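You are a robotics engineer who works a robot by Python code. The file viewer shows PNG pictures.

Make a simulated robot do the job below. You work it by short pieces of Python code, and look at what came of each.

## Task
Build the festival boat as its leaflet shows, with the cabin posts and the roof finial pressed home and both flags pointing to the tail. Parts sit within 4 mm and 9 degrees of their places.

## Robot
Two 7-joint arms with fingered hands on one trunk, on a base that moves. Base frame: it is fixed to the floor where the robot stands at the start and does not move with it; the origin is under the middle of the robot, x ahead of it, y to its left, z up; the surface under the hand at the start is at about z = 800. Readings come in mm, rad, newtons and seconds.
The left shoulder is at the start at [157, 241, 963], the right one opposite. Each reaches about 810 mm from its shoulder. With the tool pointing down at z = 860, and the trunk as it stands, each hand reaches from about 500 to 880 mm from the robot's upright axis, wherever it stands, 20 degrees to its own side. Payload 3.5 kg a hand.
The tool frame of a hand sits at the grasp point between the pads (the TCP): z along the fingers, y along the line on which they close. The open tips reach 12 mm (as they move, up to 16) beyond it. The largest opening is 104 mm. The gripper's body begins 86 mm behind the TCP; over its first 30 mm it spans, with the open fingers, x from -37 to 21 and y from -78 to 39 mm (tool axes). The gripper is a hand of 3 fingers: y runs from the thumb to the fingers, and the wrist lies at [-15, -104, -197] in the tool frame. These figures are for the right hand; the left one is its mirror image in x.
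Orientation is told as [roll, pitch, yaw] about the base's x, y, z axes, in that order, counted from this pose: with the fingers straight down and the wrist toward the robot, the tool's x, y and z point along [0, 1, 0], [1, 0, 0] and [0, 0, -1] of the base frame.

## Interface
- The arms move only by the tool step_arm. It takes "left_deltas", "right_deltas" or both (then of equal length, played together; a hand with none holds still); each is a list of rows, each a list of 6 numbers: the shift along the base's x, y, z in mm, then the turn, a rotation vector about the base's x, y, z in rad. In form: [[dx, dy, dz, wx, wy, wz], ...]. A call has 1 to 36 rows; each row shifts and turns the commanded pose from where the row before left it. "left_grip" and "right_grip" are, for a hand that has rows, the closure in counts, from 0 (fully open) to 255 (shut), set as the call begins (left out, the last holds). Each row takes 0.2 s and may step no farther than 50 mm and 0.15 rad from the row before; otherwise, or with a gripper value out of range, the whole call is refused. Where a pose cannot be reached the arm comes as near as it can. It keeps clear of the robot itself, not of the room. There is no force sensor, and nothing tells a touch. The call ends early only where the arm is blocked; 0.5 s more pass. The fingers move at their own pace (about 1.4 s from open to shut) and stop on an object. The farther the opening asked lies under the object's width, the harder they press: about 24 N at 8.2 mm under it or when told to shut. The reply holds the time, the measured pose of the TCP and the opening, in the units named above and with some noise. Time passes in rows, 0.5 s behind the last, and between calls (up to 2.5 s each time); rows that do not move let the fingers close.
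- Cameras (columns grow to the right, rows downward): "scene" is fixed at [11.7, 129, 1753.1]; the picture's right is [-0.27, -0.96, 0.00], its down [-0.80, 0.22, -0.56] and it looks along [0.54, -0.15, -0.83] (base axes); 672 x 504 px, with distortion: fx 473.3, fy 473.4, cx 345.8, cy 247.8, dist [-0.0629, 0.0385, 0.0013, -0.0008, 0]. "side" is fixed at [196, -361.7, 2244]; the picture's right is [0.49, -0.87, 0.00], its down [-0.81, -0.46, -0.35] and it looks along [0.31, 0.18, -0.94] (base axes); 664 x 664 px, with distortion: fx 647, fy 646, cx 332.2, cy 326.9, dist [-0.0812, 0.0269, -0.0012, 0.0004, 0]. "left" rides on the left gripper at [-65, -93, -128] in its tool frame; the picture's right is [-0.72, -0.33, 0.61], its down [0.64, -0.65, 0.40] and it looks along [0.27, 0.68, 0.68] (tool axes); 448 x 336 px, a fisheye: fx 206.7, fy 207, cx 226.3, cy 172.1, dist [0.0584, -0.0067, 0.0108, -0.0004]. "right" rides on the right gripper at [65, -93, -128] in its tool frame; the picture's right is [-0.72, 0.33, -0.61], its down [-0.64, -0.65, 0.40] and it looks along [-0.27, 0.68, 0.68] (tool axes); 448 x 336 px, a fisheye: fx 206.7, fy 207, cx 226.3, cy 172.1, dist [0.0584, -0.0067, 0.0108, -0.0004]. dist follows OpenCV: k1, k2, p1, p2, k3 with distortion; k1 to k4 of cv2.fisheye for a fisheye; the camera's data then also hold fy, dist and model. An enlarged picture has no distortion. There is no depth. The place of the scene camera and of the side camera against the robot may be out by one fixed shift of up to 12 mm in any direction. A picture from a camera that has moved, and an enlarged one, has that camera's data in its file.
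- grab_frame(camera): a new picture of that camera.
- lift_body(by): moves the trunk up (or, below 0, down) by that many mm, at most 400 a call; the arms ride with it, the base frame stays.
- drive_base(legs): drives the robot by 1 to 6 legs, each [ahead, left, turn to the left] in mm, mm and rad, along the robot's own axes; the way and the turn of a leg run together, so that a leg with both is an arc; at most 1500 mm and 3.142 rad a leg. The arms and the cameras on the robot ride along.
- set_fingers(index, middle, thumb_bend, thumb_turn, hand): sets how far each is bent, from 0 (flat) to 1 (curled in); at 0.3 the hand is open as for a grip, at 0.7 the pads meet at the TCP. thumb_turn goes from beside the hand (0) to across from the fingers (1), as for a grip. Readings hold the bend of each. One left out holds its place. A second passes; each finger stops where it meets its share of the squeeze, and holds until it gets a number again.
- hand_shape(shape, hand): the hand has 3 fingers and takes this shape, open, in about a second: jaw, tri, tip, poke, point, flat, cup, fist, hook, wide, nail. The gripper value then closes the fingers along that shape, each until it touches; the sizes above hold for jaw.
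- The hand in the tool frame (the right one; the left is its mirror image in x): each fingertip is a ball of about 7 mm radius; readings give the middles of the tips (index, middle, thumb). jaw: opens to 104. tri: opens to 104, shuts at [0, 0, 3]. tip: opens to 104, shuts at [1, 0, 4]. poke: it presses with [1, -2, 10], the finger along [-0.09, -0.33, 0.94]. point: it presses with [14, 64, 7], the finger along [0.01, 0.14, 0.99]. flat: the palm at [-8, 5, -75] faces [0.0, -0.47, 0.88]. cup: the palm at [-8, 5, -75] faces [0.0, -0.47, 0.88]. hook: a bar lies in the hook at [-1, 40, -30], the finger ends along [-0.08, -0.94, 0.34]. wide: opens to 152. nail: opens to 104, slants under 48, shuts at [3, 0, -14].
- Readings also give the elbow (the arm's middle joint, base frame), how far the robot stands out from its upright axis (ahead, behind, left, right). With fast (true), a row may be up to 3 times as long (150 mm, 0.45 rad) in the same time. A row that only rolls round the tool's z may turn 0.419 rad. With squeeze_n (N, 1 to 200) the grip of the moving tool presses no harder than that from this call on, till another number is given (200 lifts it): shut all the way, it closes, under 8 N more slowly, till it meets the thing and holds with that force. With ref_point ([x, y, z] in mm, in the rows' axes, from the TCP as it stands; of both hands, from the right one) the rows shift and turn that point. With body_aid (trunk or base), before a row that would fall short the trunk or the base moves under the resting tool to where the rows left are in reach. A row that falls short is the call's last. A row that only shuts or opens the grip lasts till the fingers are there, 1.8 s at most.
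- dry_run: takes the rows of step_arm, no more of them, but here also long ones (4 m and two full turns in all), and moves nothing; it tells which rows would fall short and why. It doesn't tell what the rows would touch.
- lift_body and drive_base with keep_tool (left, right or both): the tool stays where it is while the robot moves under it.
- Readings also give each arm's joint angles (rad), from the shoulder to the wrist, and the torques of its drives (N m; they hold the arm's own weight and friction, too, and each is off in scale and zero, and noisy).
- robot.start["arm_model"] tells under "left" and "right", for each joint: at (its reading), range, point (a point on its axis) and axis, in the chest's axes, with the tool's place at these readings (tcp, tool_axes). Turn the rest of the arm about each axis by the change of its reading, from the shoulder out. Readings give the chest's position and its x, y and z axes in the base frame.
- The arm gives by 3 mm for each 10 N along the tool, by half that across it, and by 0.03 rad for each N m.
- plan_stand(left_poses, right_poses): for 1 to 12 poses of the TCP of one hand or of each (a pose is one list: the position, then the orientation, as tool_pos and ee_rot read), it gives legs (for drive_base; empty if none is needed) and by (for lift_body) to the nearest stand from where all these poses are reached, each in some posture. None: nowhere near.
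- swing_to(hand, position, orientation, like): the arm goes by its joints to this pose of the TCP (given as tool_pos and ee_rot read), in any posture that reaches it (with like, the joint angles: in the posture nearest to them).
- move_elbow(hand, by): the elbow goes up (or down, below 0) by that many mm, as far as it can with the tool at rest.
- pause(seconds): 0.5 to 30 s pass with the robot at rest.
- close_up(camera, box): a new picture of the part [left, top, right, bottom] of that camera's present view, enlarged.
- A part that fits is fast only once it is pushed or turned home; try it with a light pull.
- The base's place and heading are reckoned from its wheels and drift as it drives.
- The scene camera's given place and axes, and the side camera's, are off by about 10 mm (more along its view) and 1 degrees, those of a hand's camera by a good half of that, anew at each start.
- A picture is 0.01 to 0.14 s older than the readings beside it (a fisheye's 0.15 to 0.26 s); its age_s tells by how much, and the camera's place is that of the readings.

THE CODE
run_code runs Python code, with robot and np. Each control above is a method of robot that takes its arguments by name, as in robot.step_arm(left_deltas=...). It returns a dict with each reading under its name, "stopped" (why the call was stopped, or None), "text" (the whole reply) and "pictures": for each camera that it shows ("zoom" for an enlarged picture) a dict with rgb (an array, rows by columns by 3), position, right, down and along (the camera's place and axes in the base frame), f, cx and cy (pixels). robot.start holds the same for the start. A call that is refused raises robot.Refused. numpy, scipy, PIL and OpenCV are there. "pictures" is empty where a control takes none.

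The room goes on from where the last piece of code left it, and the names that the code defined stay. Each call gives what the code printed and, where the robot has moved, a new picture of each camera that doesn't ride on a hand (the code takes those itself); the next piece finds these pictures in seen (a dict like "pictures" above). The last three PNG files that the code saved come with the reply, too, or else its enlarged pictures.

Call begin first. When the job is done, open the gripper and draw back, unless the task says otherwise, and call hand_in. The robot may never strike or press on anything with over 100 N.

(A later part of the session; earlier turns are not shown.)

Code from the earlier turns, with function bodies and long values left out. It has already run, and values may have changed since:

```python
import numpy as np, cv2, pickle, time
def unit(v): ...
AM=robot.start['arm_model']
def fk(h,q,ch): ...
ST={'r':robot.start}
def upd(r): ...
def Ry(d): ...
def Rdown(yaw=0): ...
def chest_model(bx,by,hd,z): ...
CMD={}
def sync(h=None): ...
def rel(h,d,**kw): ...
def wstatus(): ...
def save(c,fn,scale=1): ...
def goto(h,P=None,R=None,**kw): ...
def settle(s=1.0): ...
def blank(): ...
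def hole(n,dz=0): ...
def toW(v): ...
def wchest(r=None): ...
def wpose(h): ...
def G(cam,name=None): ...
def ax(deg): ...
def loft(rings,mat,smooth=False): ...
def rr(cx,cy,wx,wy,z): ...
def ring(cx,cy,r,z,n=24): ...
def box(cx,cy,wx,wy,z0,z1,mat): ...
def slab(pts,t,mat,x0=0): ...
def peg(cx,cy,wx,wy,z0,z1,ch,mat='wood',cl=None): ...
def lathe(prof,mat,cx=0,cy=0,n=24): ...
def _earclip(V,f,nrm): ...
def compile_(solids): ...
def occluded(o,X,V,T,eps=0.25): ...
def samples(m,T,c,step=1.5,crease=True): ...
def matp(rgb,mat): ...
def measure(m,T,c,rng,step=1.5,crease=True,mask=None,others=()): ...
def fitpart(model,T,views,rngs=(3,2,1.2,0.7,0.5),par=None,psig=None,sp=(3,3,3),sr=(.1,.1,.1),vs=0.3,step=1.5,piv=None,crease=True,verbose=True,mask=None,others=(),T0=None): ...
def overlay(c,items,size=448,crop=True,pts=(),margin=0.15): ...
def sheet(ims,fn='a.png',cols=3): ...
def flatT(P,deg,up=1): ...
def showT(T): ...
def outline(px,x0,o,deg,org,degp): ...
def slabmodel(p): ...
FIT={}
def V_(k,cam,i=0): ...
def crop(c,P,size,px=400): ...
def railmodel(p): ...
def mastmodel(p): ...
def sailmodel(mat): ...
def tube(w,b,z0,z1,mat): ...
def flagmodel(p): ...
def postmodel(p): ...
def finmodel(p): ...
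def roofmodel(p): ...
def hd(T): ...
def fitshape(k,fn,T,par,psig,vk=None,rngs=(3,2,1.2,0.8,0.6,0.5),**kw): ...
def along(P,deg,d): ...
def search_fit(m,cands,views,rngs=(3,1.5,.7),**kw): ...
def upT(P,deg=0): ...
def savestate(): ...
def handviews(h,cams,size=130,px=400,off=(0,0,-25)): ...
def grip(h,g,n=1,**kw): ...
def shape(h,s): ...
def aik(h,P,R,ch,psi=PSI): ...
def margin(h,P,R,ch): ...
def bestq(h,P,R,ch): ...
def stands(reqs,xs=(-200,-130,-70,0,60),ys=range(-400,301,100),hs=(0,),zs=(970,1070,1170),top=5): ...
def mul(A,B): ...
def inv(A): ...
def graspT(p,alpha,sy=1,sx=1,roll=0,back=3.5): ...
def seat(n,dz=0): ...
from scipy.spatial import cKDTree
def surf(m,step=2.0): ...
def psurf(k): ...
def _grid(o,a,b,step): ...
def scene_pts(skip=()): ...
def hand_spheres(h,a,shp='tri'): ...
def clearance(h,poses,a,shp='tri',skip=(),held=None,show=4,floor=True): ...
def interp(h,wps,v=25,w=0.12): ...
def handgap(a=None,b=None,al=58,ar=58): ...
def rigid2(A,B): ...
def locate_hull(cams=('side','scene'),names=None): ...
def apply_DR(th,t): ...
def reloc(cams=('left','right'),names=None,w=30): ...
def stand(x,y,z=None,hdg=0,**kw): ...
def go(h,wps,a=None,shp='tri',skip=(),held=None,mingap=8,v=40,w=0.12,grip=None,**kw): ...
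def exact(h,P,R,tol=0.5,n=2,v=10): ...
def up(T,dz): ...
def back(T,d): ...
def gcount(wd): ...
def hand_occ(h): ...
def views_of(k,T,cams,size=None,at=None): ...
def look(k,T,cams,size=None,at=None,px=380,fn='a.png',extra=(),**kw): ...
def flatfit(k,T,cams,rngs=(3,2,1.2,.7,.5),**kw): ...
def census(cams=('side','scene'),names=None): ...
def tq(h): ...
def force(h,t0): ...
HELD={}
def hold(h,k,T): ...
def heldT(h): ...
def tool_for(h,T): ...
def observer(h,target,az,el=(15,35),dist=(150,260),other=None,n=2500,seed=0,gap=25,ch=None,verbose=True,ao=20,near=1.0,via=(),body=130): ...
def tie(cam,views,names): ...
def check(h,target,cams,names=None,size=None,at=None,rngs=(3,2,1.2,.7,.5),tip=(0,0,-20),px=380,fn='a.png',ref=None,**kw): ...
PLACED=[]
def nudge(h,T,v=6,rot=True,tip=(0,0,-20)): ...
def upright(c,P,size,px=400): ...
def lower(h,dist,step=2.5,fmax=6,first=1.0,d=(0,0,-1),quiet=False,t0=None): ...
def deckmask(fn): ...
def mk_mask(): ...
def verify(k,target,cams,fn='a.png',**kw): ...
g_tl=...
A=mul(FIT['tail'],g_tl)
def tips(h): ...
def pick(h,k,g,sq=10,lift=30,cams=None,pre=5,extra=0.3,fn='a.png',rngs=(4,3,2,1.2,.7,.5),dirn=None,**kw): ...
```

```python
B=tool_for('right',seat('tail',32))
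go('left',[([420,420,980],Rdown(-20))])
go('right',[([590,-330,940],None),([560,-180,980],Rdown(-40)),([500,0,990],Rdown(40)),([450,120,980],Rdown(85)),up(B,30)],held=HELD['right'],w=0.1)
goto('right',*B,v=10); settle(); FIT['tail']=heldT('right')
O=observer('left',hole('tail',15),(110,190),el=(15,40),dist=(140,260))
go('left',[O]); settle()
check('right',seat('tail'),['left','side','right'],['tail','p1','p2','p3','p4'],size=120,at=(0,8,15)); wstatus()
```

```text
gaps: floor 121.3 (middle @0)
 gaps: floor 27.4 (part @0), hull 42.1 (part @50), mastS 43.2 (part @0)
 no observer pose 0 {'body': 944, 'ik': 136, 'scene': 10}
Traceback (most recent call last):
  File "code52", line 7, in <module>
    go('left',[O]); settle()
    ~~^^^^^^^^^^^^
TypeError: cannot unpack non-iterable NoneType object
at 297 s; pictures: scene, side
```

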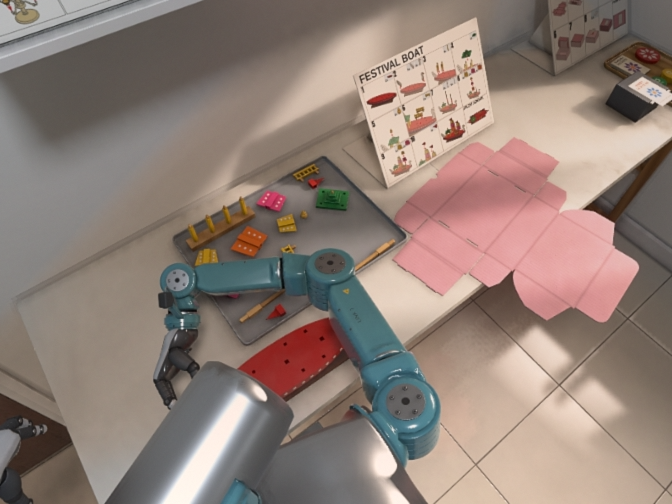

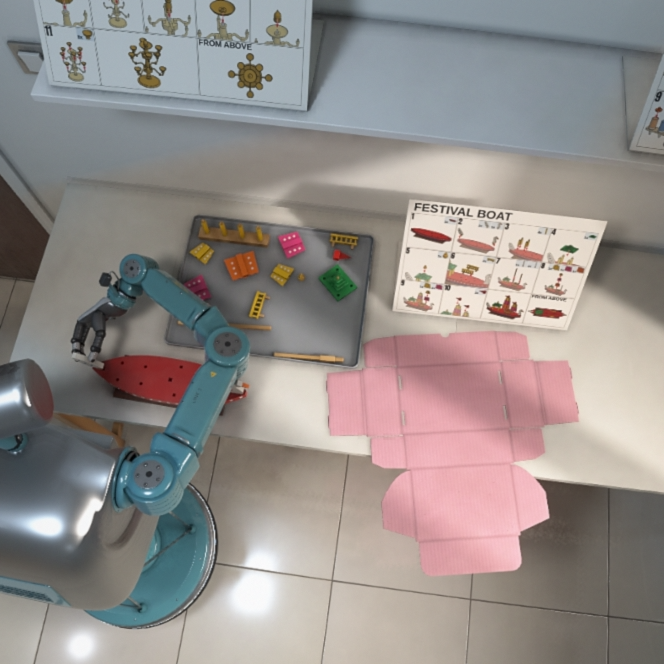

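```python
O=observer('left',hole('tail',15),(70,130),el=(10,45),dist=(140,280),n=5000,body=110)
go('left',[O]); settle()
check('right',seat('tail'),['left','side','right'],['tail','p1','p2','p3','p4'],size=120,at=(0,8,15)); wstatus()
```

```text
observer [506.85 292.36 865.16] az,el [79.47 43.22] d 224 margin 0.44 rot 0.52
 gaps: floor 47.0 (middle @8), tail inf (index @0), hull inf (index @0)
 hands (np.float64(41.5), 'index', 'palm')
 tie left ['p1'] [-0.91 -0.24  0.33]
 tie right ['p1', 'p2'] [-0.99 -0.22  0.39]
 fit inl ['le 69/109', 'si 158/187', 'ri 78/91'] sd [0.1  0.13 0.16] [0.19 0.12 0.17] shift [0.13 0.1  0.12]
 in hand shifted [-1.44 -0.25 -0.29] [0.19 0.11 1.37] 
 TIP-target [-2.8  -0.86 33.08] ang [0.24 0.11 0.92]
left [506.35 289.5  867.37] x [ 0.71  0.67 -0.2 ] y [ 0.67 -0.74 -0.09] z [-0.21 -0.07 -0.98] w 103.5 
   q [ 1.41  0.78 -0.88  2.08  1.43 -1.44  0.39] elb [359.12 610.3  947.2 ]
right [395.36 185.84 907.98] x [-0.12  0.5   0.86] y [ 0.    0.86 -0.51] z [-0.99 -0.06 -0.1 ] w 17.2 
   q [ 1.64  0.3  -1.43  1.4   2.5  -1.54  0.42] elb [ 434.83 -130.74  965.8 ]
base [ 22.02 176.83   0.  ] chest [ 128.22  171.95 1039.1 ] t 299.4
at 299 s; pictures: scene, side, a.png
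```

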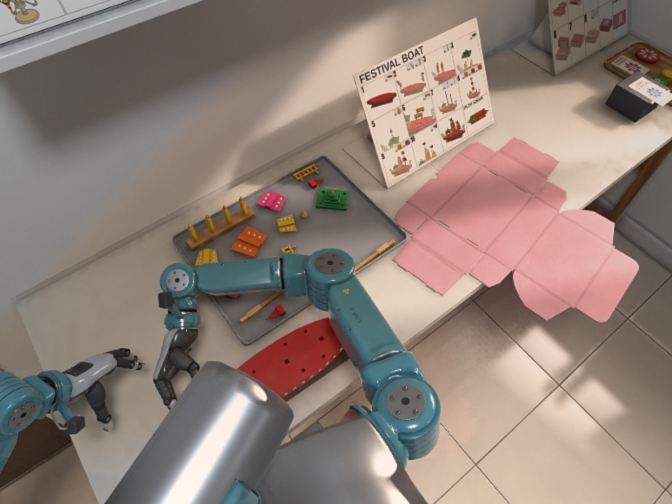

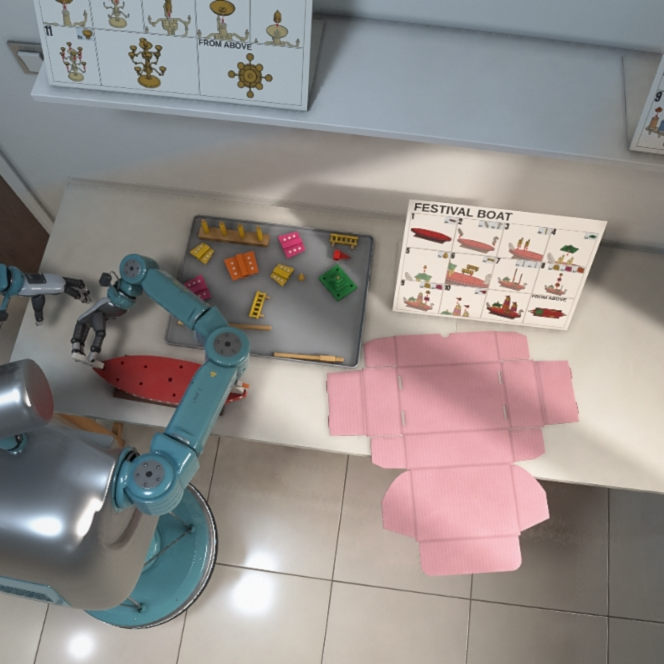

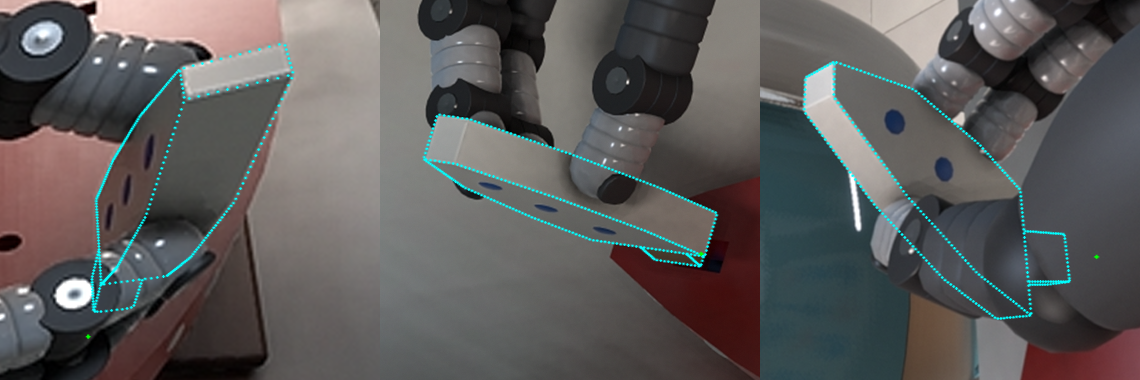

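```python
def arm_spheres(h,q=None,ch=None):
    q=ST['r'][h+'_joint angles'] if q is None else q; pts=fk(h,q,ch or wchest())[2]; C=[];Rr=[]
    for a,b,r0,r1 in [(pts[1],pts[3],55,56),(pts[3],pts[5],52,42)]:
        for t in np.linspace(0,1,14): C.append(a+(b-a)*t); Rr.append(r0+(r1-r0)*t)
    return np.array(C),np.array(Rr)
def armgap(h,q=None,show=True,skip=()):
    C,Rr=arm_spheres(h,q); sk=tuple(skip)+tuple(v[0] for v in HELD.values()); res=[((cKDTree(v).query(C)[0]-Rr).min(),k) for k,v in scene_pts(sk).items()]
    res.append((np.where(C[:,0]+Rr*.7>297,C[:,2]-Rr-804,999).min(),'floor')); res.sort()
    if show: print(' arm',h,', '.join('%s %.0f'%(k,d) for d,k in res[:3]))
    return res[0][0]
armgap('right'); armgap('left')
r=upd(robot.move_elbow(hand='right',by=70)); settle(.5); sync(); armgap('right'); wstatus()
check('right',seat('tail'),['left','side','right'],['tail','p1','p2','p3','p4'],size=120,at=(0,8,15),fn=None)
save(G('left'),'a.png')
```

```text
arm right swan 0, hull 64, flag1 102
 arm left floor 86, hull 267, shelf 316
 arm right swan 61, rim 120, floor 122
left [506.32 289.84 867.57] x [ 0.71  0.67 -0.2 ] y [ 0.67 -0.74 -0.09] z [-0.21 -0.07 -0.98] w 103.5 
   q [ 1.41  0.78 -0.88  2.08  1.43 -1.44  0.39] elb [362.31 612.17 947.  ]
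right [395.55 186.19 907.57] x [-0.12  0.5   0.86] y [ 0.    0.86 -0.51] z [-0.99 -0.06 -0.1 ] w 17.2 
   q [ 1.91  0.29 -1.85  1.4   2.85 -1.41  0.17] elb [ 444.62 -125.96 1038.9 ]
base [ 22.02 176.83   0.  ] chest [ 128.32  173.3  1039.1 ] t 301.2
 tie: no holes
 tie right ['p1', 'p2'] [-0.94 -0.36  0.19]
 fit inl ['le 84/110', 'si 166/187', 'ri 74/91'] sd [0.11 0.14 0.19] [0.17 0.12 0.17] shift [1.08 0.09 0.11]
 in hand shifted [ 0.07  0.01 -0.27] [ 0.22 -0.21 -0.09] 
 TIP-target [-2.53 -0.43 32.42] ang [ 0.43 -0.04  0.81]
at 301 s; pictures: scene, side, a.png
```

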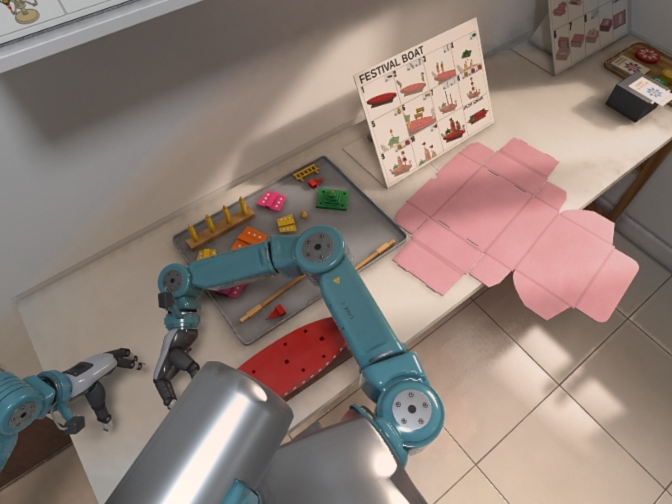

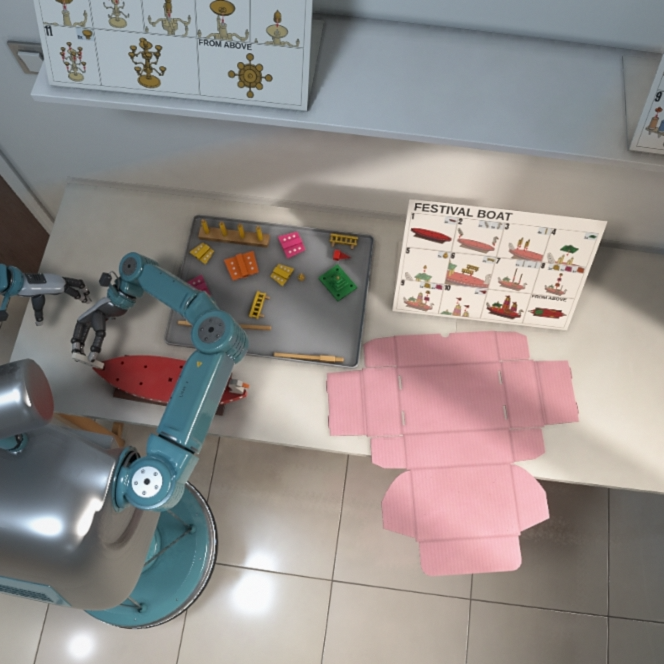

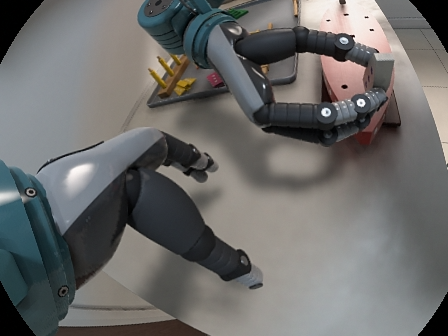

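```python
locate_hull(('side',)); verify('swan',seat('head'),['side'],fn=None,rngs=(2,1,.5),sp=(2,2,.3))
def align(h,target,dz,cams,names,n=3,tol=0.35,atol=0.7,**kw):
    for i in range(n):
        nudge(h,up(target,dz),tip=kw.get('tip',(0,0,-20)))
        e,ang=check(h,target,cams,names,rngs=(1.5,1,.6,.5),**kw)
        if np.linalg.norm(e[:2])<tol and np.abs(ang).max()<atol: break
    armgap(h); return e,ang
e,ang=align('right',seat('tail'),22.5,['left','side','right'],['tail','p1','p2','p3','p4'],size=120,at=(0,8,15)); print(ST['r']['right_joint angles'])
```

```text
hull moved [-0.  0.] 0.01 deg n 4 rms 0.02
 fit inl ['si 120/141'] sd [0.32 0.32 0.3 ] [0.17 0.15 0.29] shift [0.01]
 swan moved [-0.08 -0.57 -0.04] turn [-0.36  0.35 -0.52]
 tie: no holes
 tie right ['p1', 'p2'] [-1.01  0.19 -0.06]
 fit inl ['le 74/93', 'si 165/186', 'ri 55/88'] sd [0.11 0.14 0.19] [0.17 0.12 0.17] shift [1.43 0.13 0.17]
 in hand shifted [-0.37  0.26 -0.48] [-0.1   0.06 -0.14] 
 TIP-target [ 0.67  0.36 23.01] ang [ 0.39 -0.07  0.23]
 tie: no holes
 tie right ['p1', 'p2'] [-0.55 -0.13  0.08]
 fit inl ['le 75/95', 'si 165/186', 'ri 62/88'] sd [0.11 0.14 0.19] [0.18 0.12 0.17] shift [0.97 0.11 0.15]
 in hand shifted [ 0.62 -0.22  0.25] [0.06 0.02 0.2 ] 
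 TIP-target [ 0.51  0.09 21.34] ang [-0.24 -0.18 -0.13]
 tie: no holes
 tie right ['p1', 'p2'] [-1.26 -0.14  0.34]
 fit inl ['le 73/93', 'si 170/188', 'ri 61/89'] sd [0.12 0.14 0.2 ] [0.18 0.12 0.17] shift [1.35 0.12 0.15]
 in hand shifted [-0.77  0.02 -0.01] [0.12 0.04 0.05] 
 TIP-target [ 0.48  0.12 22.36] ang [0.14 0.24 0.44]
 arm right swan 43, hull 110, rim 110
[1.833, 0.293, -1.759, 1.377, 2.758, -1.436, 0.222]
at 305 s; pictures: scene, side, a.png
```

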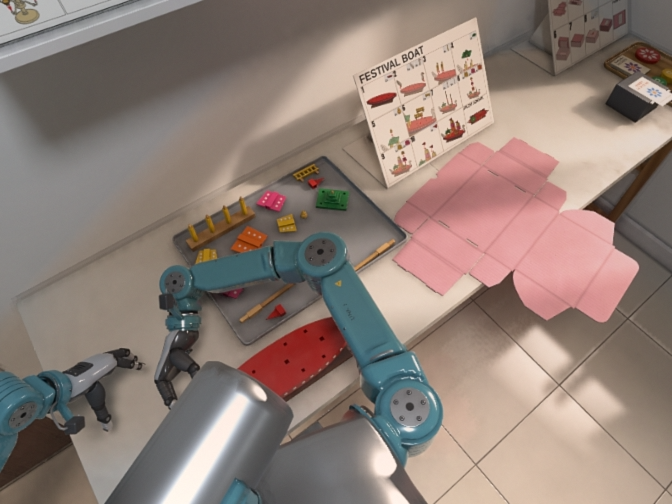

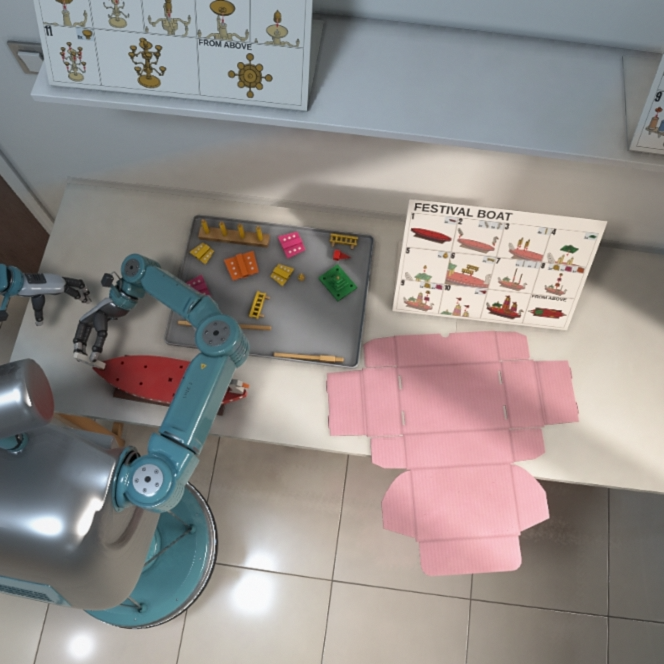

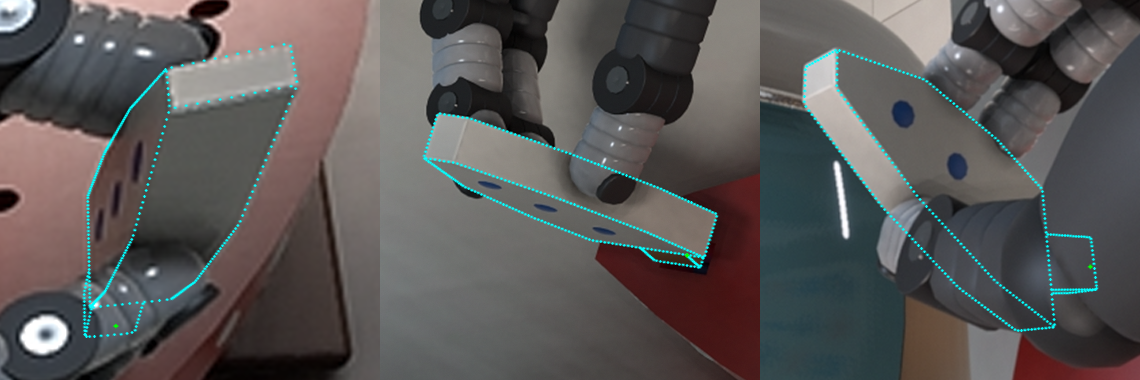

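```python
rel('right',[-0.45,-0.1,-0.5]); ok,d=lower('right',9,step=4); g=armgap('right')
if ok and g<35: upd(robot.move_elbow(hand='right',by=25)); armgap('right')
if ok: ok,d=lower('right',13.8,step=3.5,fmax=4); armgap('right')
check('right',seat('tail'),['left','side','right'],['p1','p2'],size=120,at=(0,8,15),rngs=(2,1,.6,.5))
```

```text
lower 5.0:[1.2, 0.2, 3.6] 9.0:[2.6, 1.1, 7.1]
 moved [-0.92  1.85 -6.07] cmd 9.0 F [2.46 0.32 7.31]
 arm right swan 2, hull 65, mastL 96
 tie left ['p1'] [-0.56 -0.28  0.35]
 tie right ['p1', 'p2'] [-0.62 -0.22  0.18]
 fit inl ['le 60/93', 'si 166/193', 'ri 77/98'] sd [0.1  0.12 0.16] [0.16 0.13 0.17] shift [0.07 0.07 0.14]
 in hand shifted [ 0.05 -0.49  3.93] [-3.51  0.79 -2.08] 
 TIP-target [-2.8  -0.78 20.21] ang [-3.28  1.26 -1.75]
at 309 s; pictures: scene, side, a.png
```

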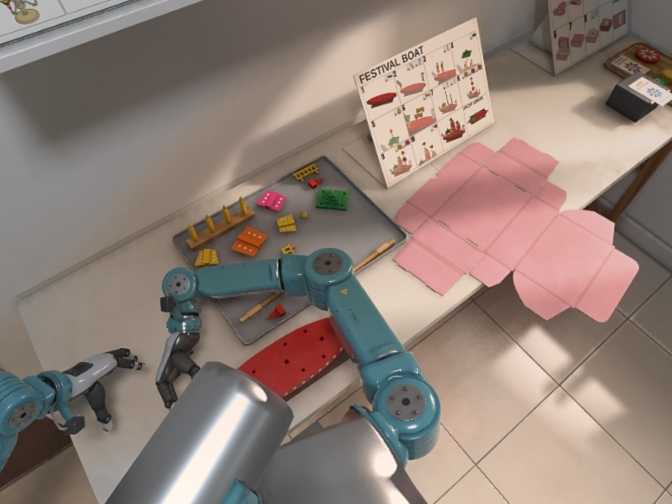

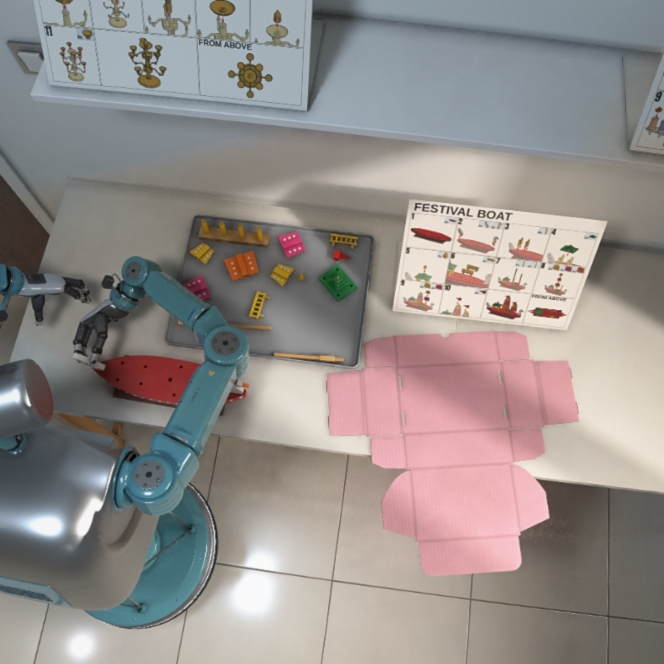

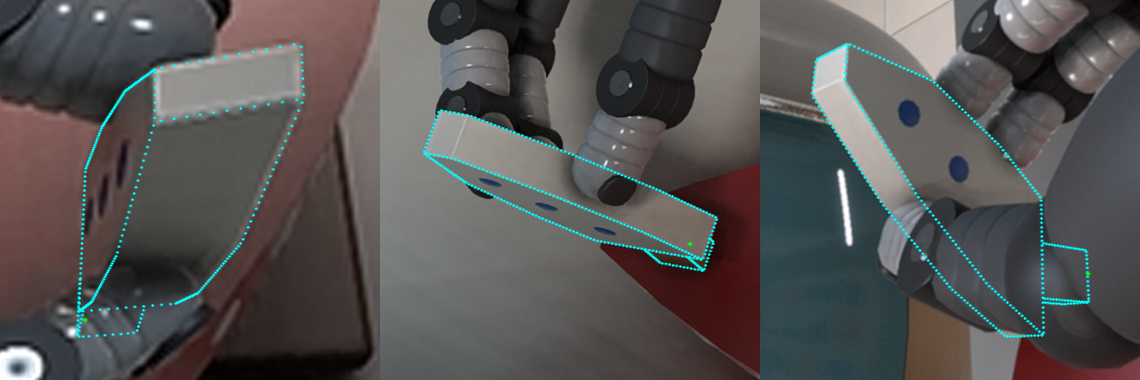

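```python
rel('right',[0,0,22],v=5); settle(); armgap('right')
check('right',seat('tail'),['left','side','right'],['tail','p1','p2'],size=120,at=(0,8,15),fn=None)
B=tool_for('right',seat('tail',10))
def posture(h,P,R,ch):
    "the posture the controller seems to settle in"
    o=aik(h,np.asarray(P,float),R,ch)
    if o is None: return None
    rg=np.array(AM[h]['range']); s=(o[0]-rg.mean(1))/((rg[:,1]-rg[:,0])/2); c=(s**4).sum(1)+1e3*(np.abs(s).max(1)>1); i=c.argmin()
    return o[0][i],np.minimum(o[0][i]-rg[:,0],rg[:,1]-o[0][i]).min(),o[2][i]
print(posture('right',*wpose('right'),wchest()),ST['r']['right_joint angles'],toW(ST['r']['right_elbow']))
for x in (20,60):
  for y in (177,240,300):
    print(x,y,[ (z,round(float(p[1]),2),p[2].round().tolist()) if p else None for z in (1040,1110,1170) for p in [posture('right',*B,chest_model(x,y,0,z))]])
blank()
```

```text
arm right swan 1, hull 64, flag1 102
 tie left ['p1'] [-0.71 -0.18  0.24]
 tie right ['p1', 'p2'] [-0.34 -0.69  0.45]
 fit inl ['le 83/113', 'si 165/187', 'ri 71/87'] sd [0.1  0.12 0.15] [0.15 0.11 0.17] shift [0.19 0.14 0.07]
 in hand shifted [ 1.56  1.82 -4.52] [ 7.97 -0.25  2.72] 
 TIP-target [-1.87  3.13 32.53] ang [4.57 0.89 1.1 ]
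(array([ 1.47,  0.26, -1.16,  1.4 ,  2.31, -1.66,  0.57]), np.float64(0.34437072036538163), array([ 424.09, -119.97,  925.22])) [1.637, 0.305, -1.428, 1.398, 2.508, -1.541, 0.433] [ 437.2  -133.49  967.3 ]
20 177 [(1040, 0.33, [421.0, -118.0, 918.0]), (1110, 0.27, [388.0, -91.0, 970.0]), (1170, 0.19, [362.0, -44.0, 1024.0])]
20 240 [(1040, 0.31, [409.0, -110.0, 929.0]), (1110, 0.25, [381.0, -82.0, 976.0]), (1170, 0.18, [359.0, -40.0, 1023.0])]
20 300 [(1040, 0.26, [391.0, -94.0, 943.0]), (1110, 0.2, [368.0, -65.0, 987.0]), (1170, 0.14, [352.0, -24.0, 1028.0])]
60 177 [(1040, 0.43, [452.0, -137.0, 907.0]), (1110, 0.37, [417.0, -118.0, 956.0]), (1170, 0.31, [390.0, -87.0, 1003.0])]
60 240 [(1040, 0.4, [436.0, -129.0, 921.0]), (1110, 0.34, [406.0, -108.0, 966.0]), (1170, 0.29, [383.0, -77.0, 1009.0])]
60 300 [(1040, 0.35, [414.0, -115.0, 937.0]), (1110, 0.3, [390.0, -91.0, 979.0]), (1170, 0.25, [372.0, -60.0, 1019.0])]
at 311 s; pictures: scene, side, z.png
```

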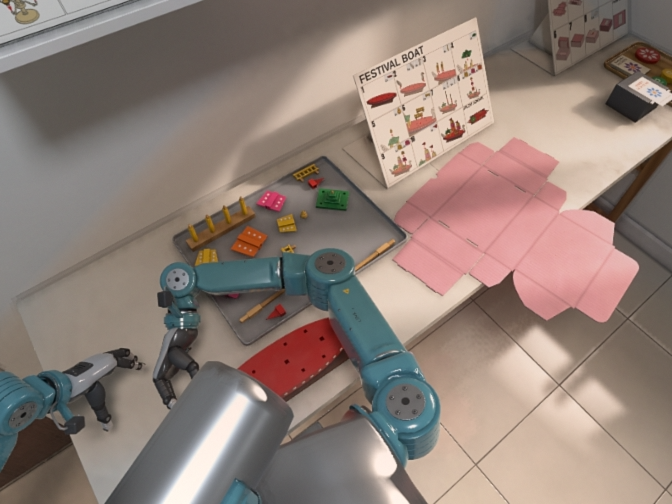

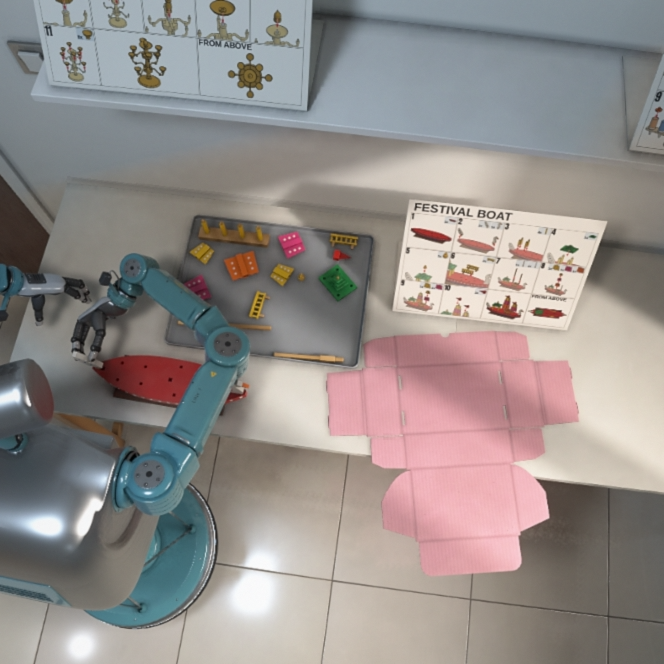

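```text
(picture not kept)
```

```python
rel('right',[0,0,25],v=10); go('left',[([480,380,960],None)])
upd(robot.lift_body(by=60,keep_tool='right')); sync(); armgap('right')
stand(60,235,1170,keep_tool='right'); settle(); armgap('right'); locate_hull(('side',)); reloc(); wstatus()
FIT['tail']=heldT('right')
B=tool_for('right',seat('tail',30)); go('right',[B],held=HELD['right'],v=8,mingap=5); settle()
O=observer('left',hole('tail',15),(95,170),el=(10,40),dist=(140,260),n=4000,body=120)
```

```text
gaps: floor 49.9 (middle @0), tail inf (index @0), hull inf (index @0)
 hands (np.float64(39.3), 'index', 'palm')
 arm right swan 47, hull 112, mastL 141
 base [ 61.16 232.77  -0.  ] chest z 1170.0
 arm right swan 92, hull 141, rim 145
 hull moved [-0.12 -0.05] -0.06 deg n 6 rms 0.08
 drift at hull [-1.51 -2.16] -0.14 deg n 4 rms 0.85
left [ 519.11  437.79 1090.62] x [ 0.72  0.67 -0.2 ] y [ 0.67 -0.74 -0.09] z [-0.21 -0.07 -0.98] w 103.5 
   q [ 1.32  0.81 -0.56  1.86  1.61 -1.75  0.17] elb [ 348.34  679.9  1101.7 ]
right [396.94 185.36 933.95] x [-0.11  0.51  0.85] y [ 0.01  0.86 -0.51] z [-0.99 -0.05 -0.1 ] w 17.2 
   q [ 1.35  0.38 -1.54  1.26  2.43 -1.6   0.15] elb [ 406.99  -94.75 1061.4 ]
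base [ 60.23 231.49  -0.  ] chest [ 114.96  228.71 1170.  ] t 319.7
 gaps: hull 10.1 (part @2), floor 60.2 (part @2), mastL inf (index @0)
 observer [464.75 345.19 861.01] az,el [97.29 32.44] d 258 margin 0.30 rot 0.11
at 322 s; pictures: scene, side, 1545_zoom.png, 1548_zoom.png, 1549_zoom.png
```

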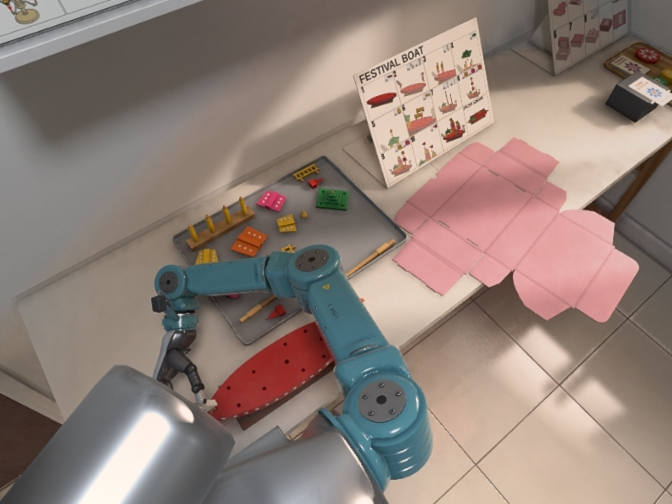

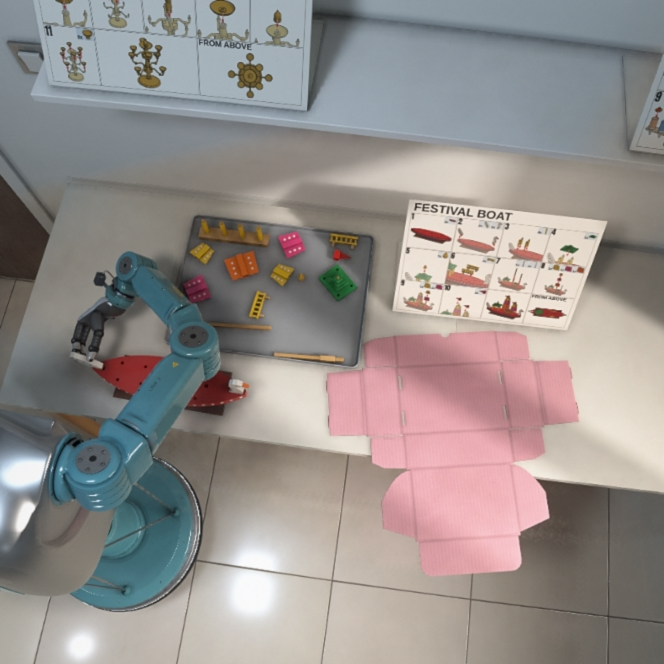

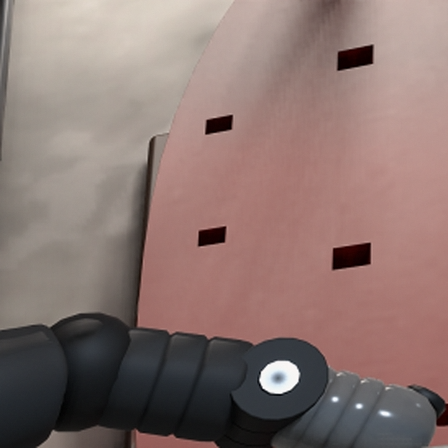

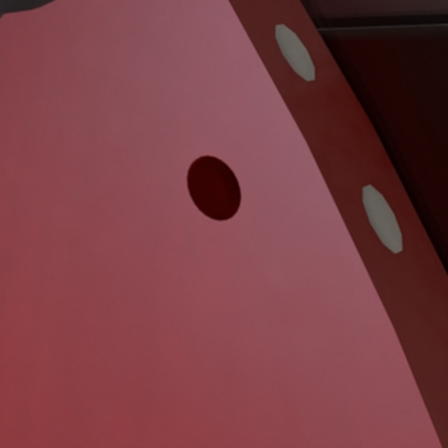

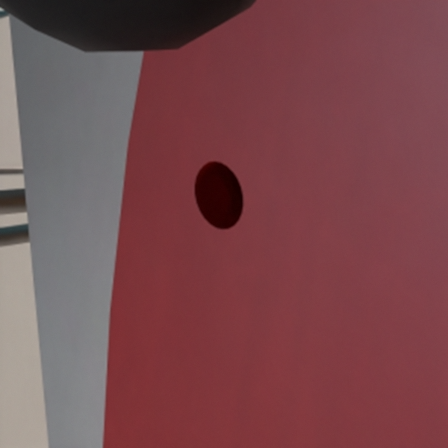

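```python
src=open('lib4.py').read().replace("red=(im[...,0]>1.35*im[...,1])","red=(im[...,0]>1.17*im[...,1])"); open('lib4.py','w').write(src)
exec(src[src.index('def find_hole'):])
src=open('lib5.py').read().replace("patch[...,0]>1.35*patch","patch[...,0]>1.17*patch"); open('lib5.py','w').write(src)
exec(src[src.index('def holes_seen'):])
def ladder(h,target,dzs,cams,names,quiet=True,**kw):
    import io,contextlib
    for i,dz in enumerate(dzs):
        nudge(h,up(target,dz),tip=kw.get('tip',(0,0,-20)),v=3)
        last=i==len(dzs)-1; buf=io.StringIO(); k2=dict(kw)
        if not last: k2['fn']=None
        with contextlib.redirect_stdout(buf): e,ang=check(h,target,cams,names,rngs=(2,1.2,.7,.5),**k2)
        print(buf.getvalue().rstrip() if last or not quiet else ' dz %.1f tip %s ang %s'%(dz,e,ang))
    armgap(h); return e,ang
go('left',[O]); settle()
cams=['left','side','scene','right']; nm=['tail','p1','p2']
check('right',seat('tail'),cams,nm,size=120,at=(0,8,15),fn=None)
e,ang=ladder('right',seat('tail'),[27,24.5,22.5,21],cams,nm,size=120,at=(0,8,15))
```

```text
gaps: floor 48.8 (middle @11)
 tie left ['tail', 'p2'] [ 0.43  0.43 -0.57]
 tie right ['p1', 'p2'] [-0.52  0.71 -0.07]
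 fit inl ['le 145/170', 'si 180/191', 'sc 94/192', 'ri 71/89'] sd [0.08 0.09 0.13] [0.1  0.09 0.11] shift [0.1  0.09 0.02 0.1 ]
 in hand shifted [-0.17 -0.03  1.2 ] [-4.36 -1.35 -0.08] 
 TIP-target [-0.68  0.03 30.09] ang [-4.37 -1.26  0.05]
 dz 27.0 tip [ 1.16 -1.94 27.44] ang [ 0.03 -0.03  0.  ]
 dz 24.5 tip [-1.07  2.1  24.06] ang [1.62 0.27 0.21]
 dz 22.5 tip [ 0.02 -0.93 23.37] ang [ 0.14  0.04 -0.23]
 tie left ['p2'] [ 0.48  0.33 -0.52]
 tie right ['p1', 'p2'] [-0.44  0.51  0.29]
 fit inl ['le 149/175', 'si 175/187', 'sc 92/192', 'ri 67/89'] sd [0.08 0.09 0.13] [0.13 0.09 0.12] shift [0.11 0.13 0.04 0.09]
 in hand shifted [ 0.1  -1.26  0.5 ] [-0.17 -0.03 -0.07] 
 TIP-target [ 0.31 -0.22 20.48] ang [-0.32 -0.39  0.22]
 arm right swan 79, rim 110, floor 113
at 330 s; pictures: scene, side, a.png
```

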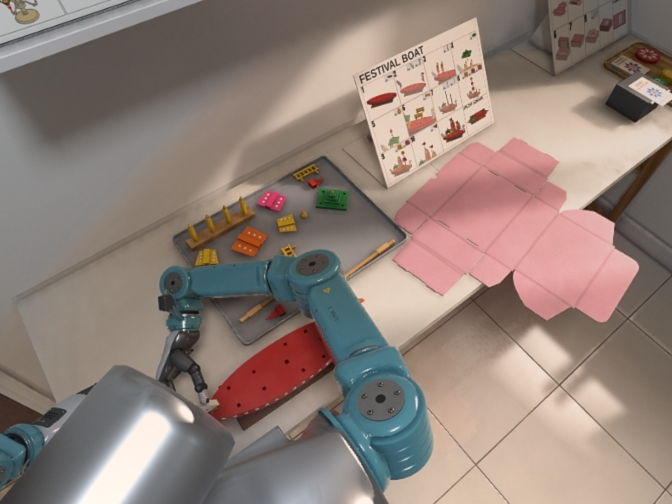

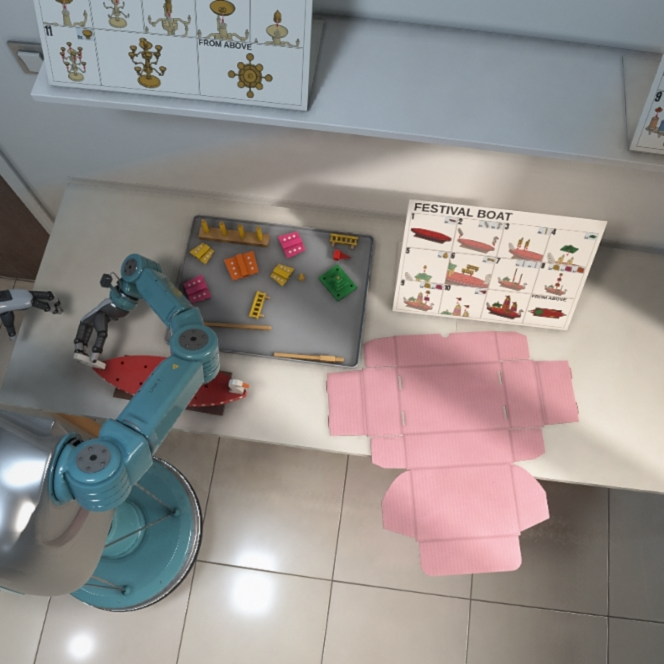

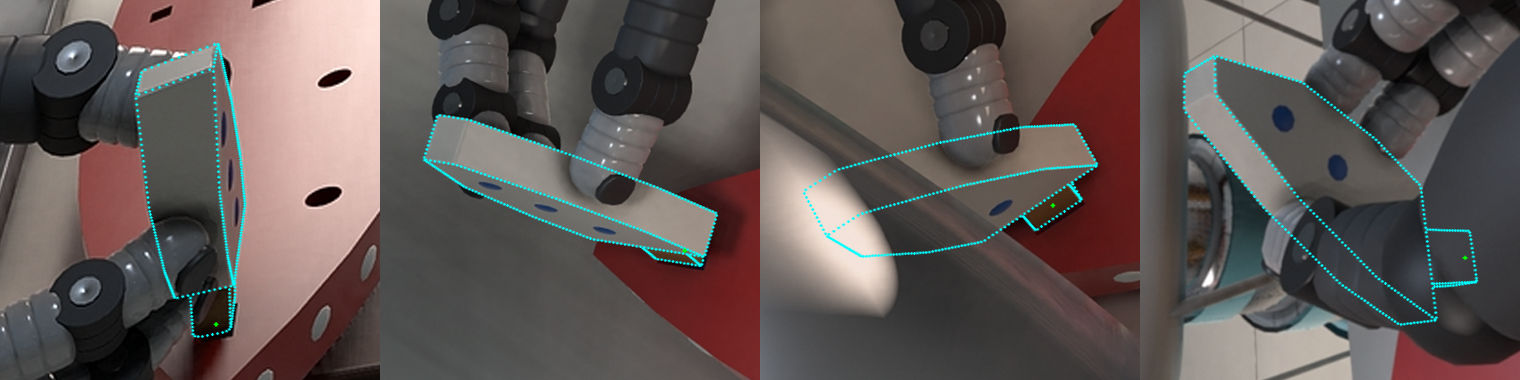

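```python
t0=tq('right'); ok,d=lower('right',5,step=1.7,fmax=3.5,t0=t0)
e,ang=check('right',seat('tail'),cams,nm,size=120,at=(0,8,15),rngs=(2,1,.6,.5),fn=None)
if ok and e[2]<17.5:
    ok,d=lower('right',e[2]+1.0,step=2.5,fmax=4,t0=t0)
e,ang=check('right',seat('tail'),cams,nm,size=120,at=(0,8,15),rngs=(2,1,.6,.5)); armgap('right')
```

```text
lower 1.7:[0.2, -0.3, 0.4] 3.4:[-0.1, -0.1, 0.1] 5.0:[0.1, 0.3, 0.6]
 moved [ 0.15  0.52 -5.29] cmd 5.0 F [-0.16  0.56  0.18]
 tie left ['p2'] [ 0.49  0.34 -0.53]
 tie right ['p1', 'p2'] [-0.43  0.21  0.32]
 fit inl ['le 133/156', 'si 154/173', 'sc 66/177', 'ri 69/90'] sd [0.08 0.1  0.13] [0.14 0.1  0.12] shift [0.12 0.13 0.04 0.13]
 in hand shifted [-0.23 -0.46  0.57] [-0.52  0.31 -0.37] 
 TIP-target [ 0.11 -0.32 15.75] ang [-0.82 -0.08 -0.2 ]
 lower 2.5:[-0.6, 0.7, 0.4] 5.0:[-0.2, 0.6, 0.8] 7.5:[-0.4, 0.4, 0.3] 10.0:[0.5, -0.1, 0.3] 12.5:[0.1, -0.6, 0.6] 15.0:[-1.6, -0.5, 3.0] 16.7:[-1.0, -2.0, 3.7]
 moved [  1.5   -0.05 -14.24] cmd 16.74620090717849 F [-1.08 -1.99  3.51]
 tie: no holes
 tie right ['p1', 'p2'] [-0.47  1.38  0.07]
 fit inl ['le 139/147', 'si 137/163', 'sc 60/164', 'ri 68/92'] sd [0.09 0.1  0.16] [0.15 0.11 0.13] shift [0.67 0.06 0.02 0.1 ]
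 in hand shifted [-1.33  0.51  0.97] [-1.56  2.15  0.01] 
 TIP-target [-0.49 -0.39  2.51] ang [-2.33  2.17 -0.  ]
 arm right swan 76, rim 92, floor 93
at 338 s; pictures: scene, side, a.png
```

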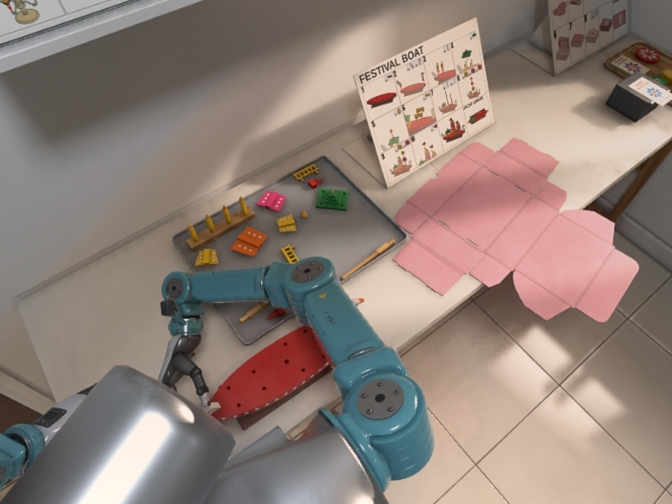

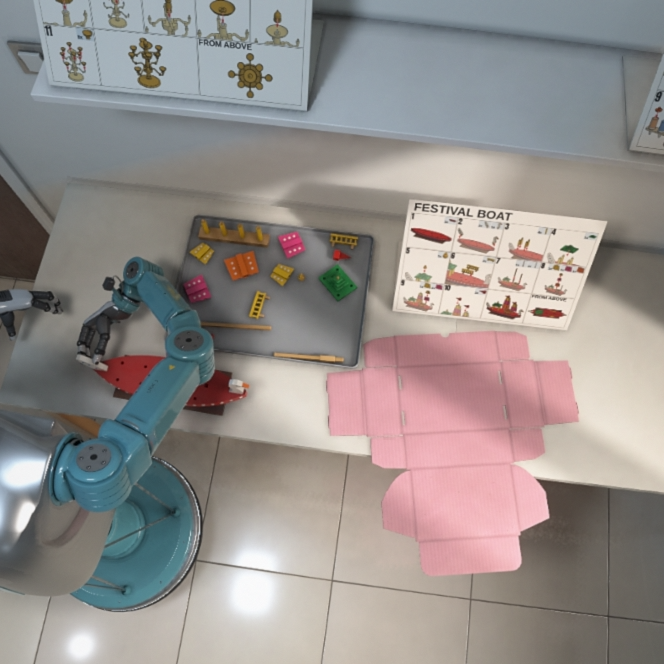

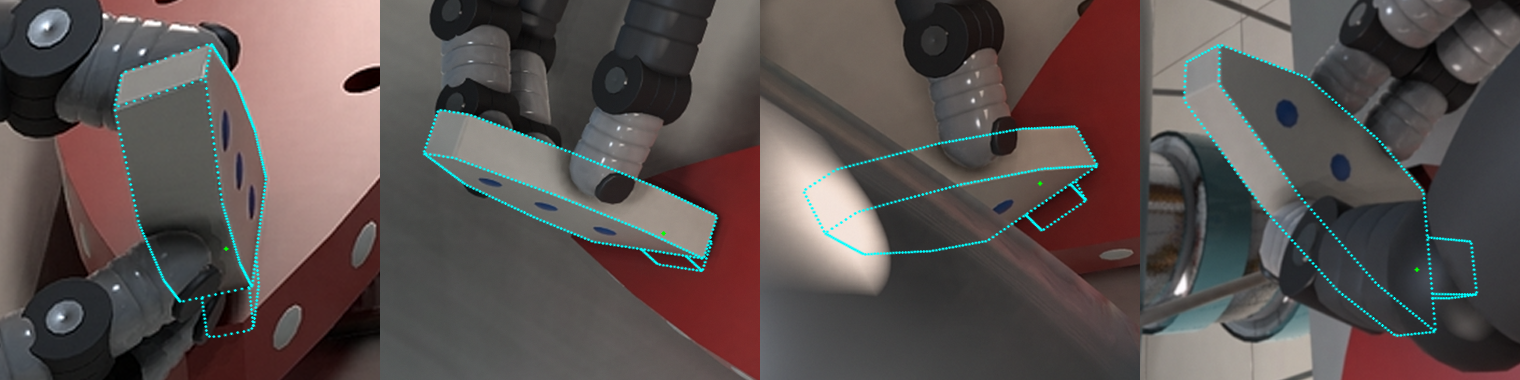

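```python
def unbind(h,ang,arm,gain=1.0):
    d=-np.cross(np.radians(ang),[0,0,arm])*gain; d[2]=0; rel(h,d); settle(.5); return d
print(unbind('right',ang,42)); print(force('right',t0))
e,ang=check('right',seat('tail'),cams,nm,size=120,at=(0,8,15),rngs=(2,1,.6,.5),fn=None)
if e[2]>0.4: lower('right',e[2]+0.5,step=1,fmax=4,t0=t0)
grip('right',gcount(38),n=2); HELD.pop('right'); PLACED.append('tail'); FIT['tail']=seat('tail')
sync('right'); T=CMD['right']; go('right',[back(T,30),(back(T,36)[0]+[0,-15,60],Ry(-30)@T[1])],mingap=-1,v=15); settle(); armgap('right')
verify('tail',seat('tail'),['left','side','scene'],rngs=(2,1,.6,.5)); locate_hull(); savestate()
```

```text
[-1.59 -1.71  0.  ]
[0.42 0.94 1.  ]
 tie left ['p2'] [ 0.47  0.33 -0.51]
 tie right ['p1', 'p2'] [-0.51  0.73  0.33]
 fit inl ['le 118/127', 'si 124/136', 'sc 38/137', 'ri 59/91'] sd [0.09 0.15 0.14] [0.18 0.11 0.13] shift [0.14 0.13 0.03 0.09]
 in hand shifted [ 1.21  0.35 -0.97] [ 2.31 -1.84  0.02] 
 TIP-target [-0.22 -0.24  0.08] ang [-0.01  0.24 -0.09]
 gaps: tail 3.9 (thumb @0), hull 4.7 (middle @0), floor 33.0 (middle @0)
 hands (np.float64(57.2), 'index', 'index')
 arm right swan 135, hull 208, shelf 227
 fit inl ['le 128/149', 'si 145/147', 'sc 53/147'] sd [0.2  0.28 0.33] [0.25 0.12 0.12] shift [0.19 0.16 0.07]
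 tail moved [-0.3  -0.47  0.11] turn [-0.29  0.11  0.19]
 hull moved [0.12 0.03] 0.05 deg n 14 rms 0.02
at 344 s; pictures: scene, side, a.png
```

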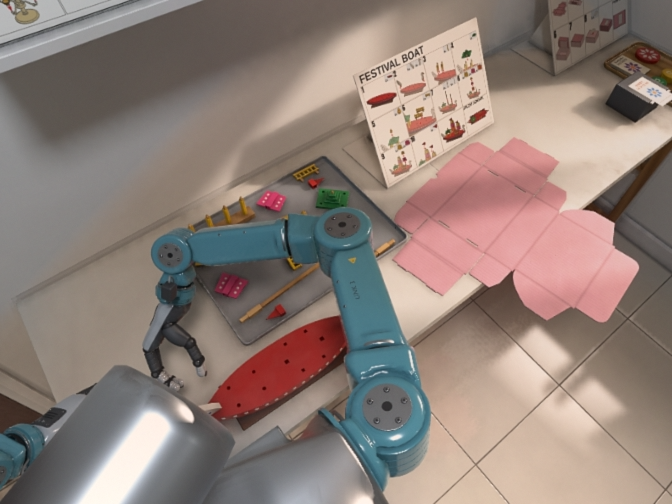

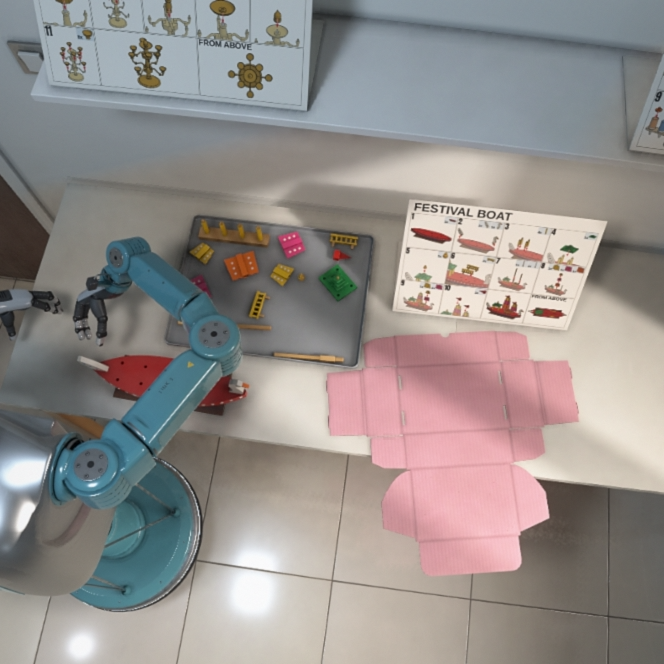

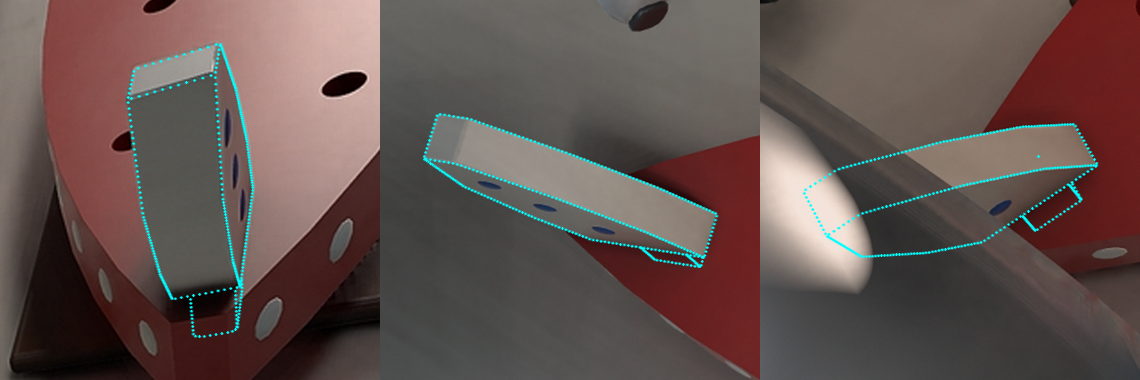

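```python
def gpost(yaw,zc=44): R=Rdown(yaw); return np.array([0,0,zc])-3.7*R[:,2]-R@np.array([0,2.0,0]),R
for h in ['right','left']:
  out=[]
  for x in (-30,0,30,60):
    for y in range(-200,301,50):
      for z in (970,1040,1110,1170):
        ch=chest_model(x,y,0,z)
        mp=max((min(margin(h,*up(mul((FIT['post%d'%i][0],np.eye(3)),gpost(yw)),dz),ch) for i in (0,3) for dz in (0,50)),yw) for yw in (-30,0,30))
        if mp[0]<0.1: continue
        mq=max((min(margin(h,*up(mul(seat(n),gpost(yw)),dz),ch) for n in ('p1','p4') for dz in (0,70)),yw) for yw in (-90,-60,-30,0,30,60,90))
        out.append((round(float(min(mp[0],mq[0])),2),x,y,z,mp[1],mq[1]))
  out.sort(reverse=True); print(h,out[:8]); print([o for o in out if o[1]<=0][:5])
blank()
```

```text
right [(0.3, 60, -50, 970, 30, 90), (0.3, 30, 200, 1110, 0, -90), (0.28, 60, 200, 1170, 0, -90), (0.26, 60, 150, 1110, 0, -90), (0.26, 30, 0, 970, 30, 90), (0.25, 60, 150, 1170, 0, -90), (0.25, 30, 150, 1110, 0, -60), (0.24, 60, 0, 970, 30, 90)]
[(0.2, 0, 100, 970, 0, 90), (0.19, 0, 300, 970, -30, 90), (0.18, 0, 100, 1040, 0, 90), (0.16, 0, 250, 1040, -30, -90), (0.14, 0, 250, 970, -30, 90)]
left [(0.25, 0, -200, 970, 0, -90), (0.21, 30, -200, 1110, 0, -90), (0.19, 60, -200, 1170, 0, -90), (0.16, 60, -50, 1040, -30, 90), (0.16, 30, -200, 970, 0, -90), (0.14, 30, -200, 1040, 0, -90), (0.13, 0, -200, 1040, 0, -90), (0.11, 60, -100, 1110, 0, 90)]
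[(0.25, 0, -200, 970, 0, -90), (0.13, 0, -200, 1040, 0, -90)]
at 344 s; pictures: z.png
```

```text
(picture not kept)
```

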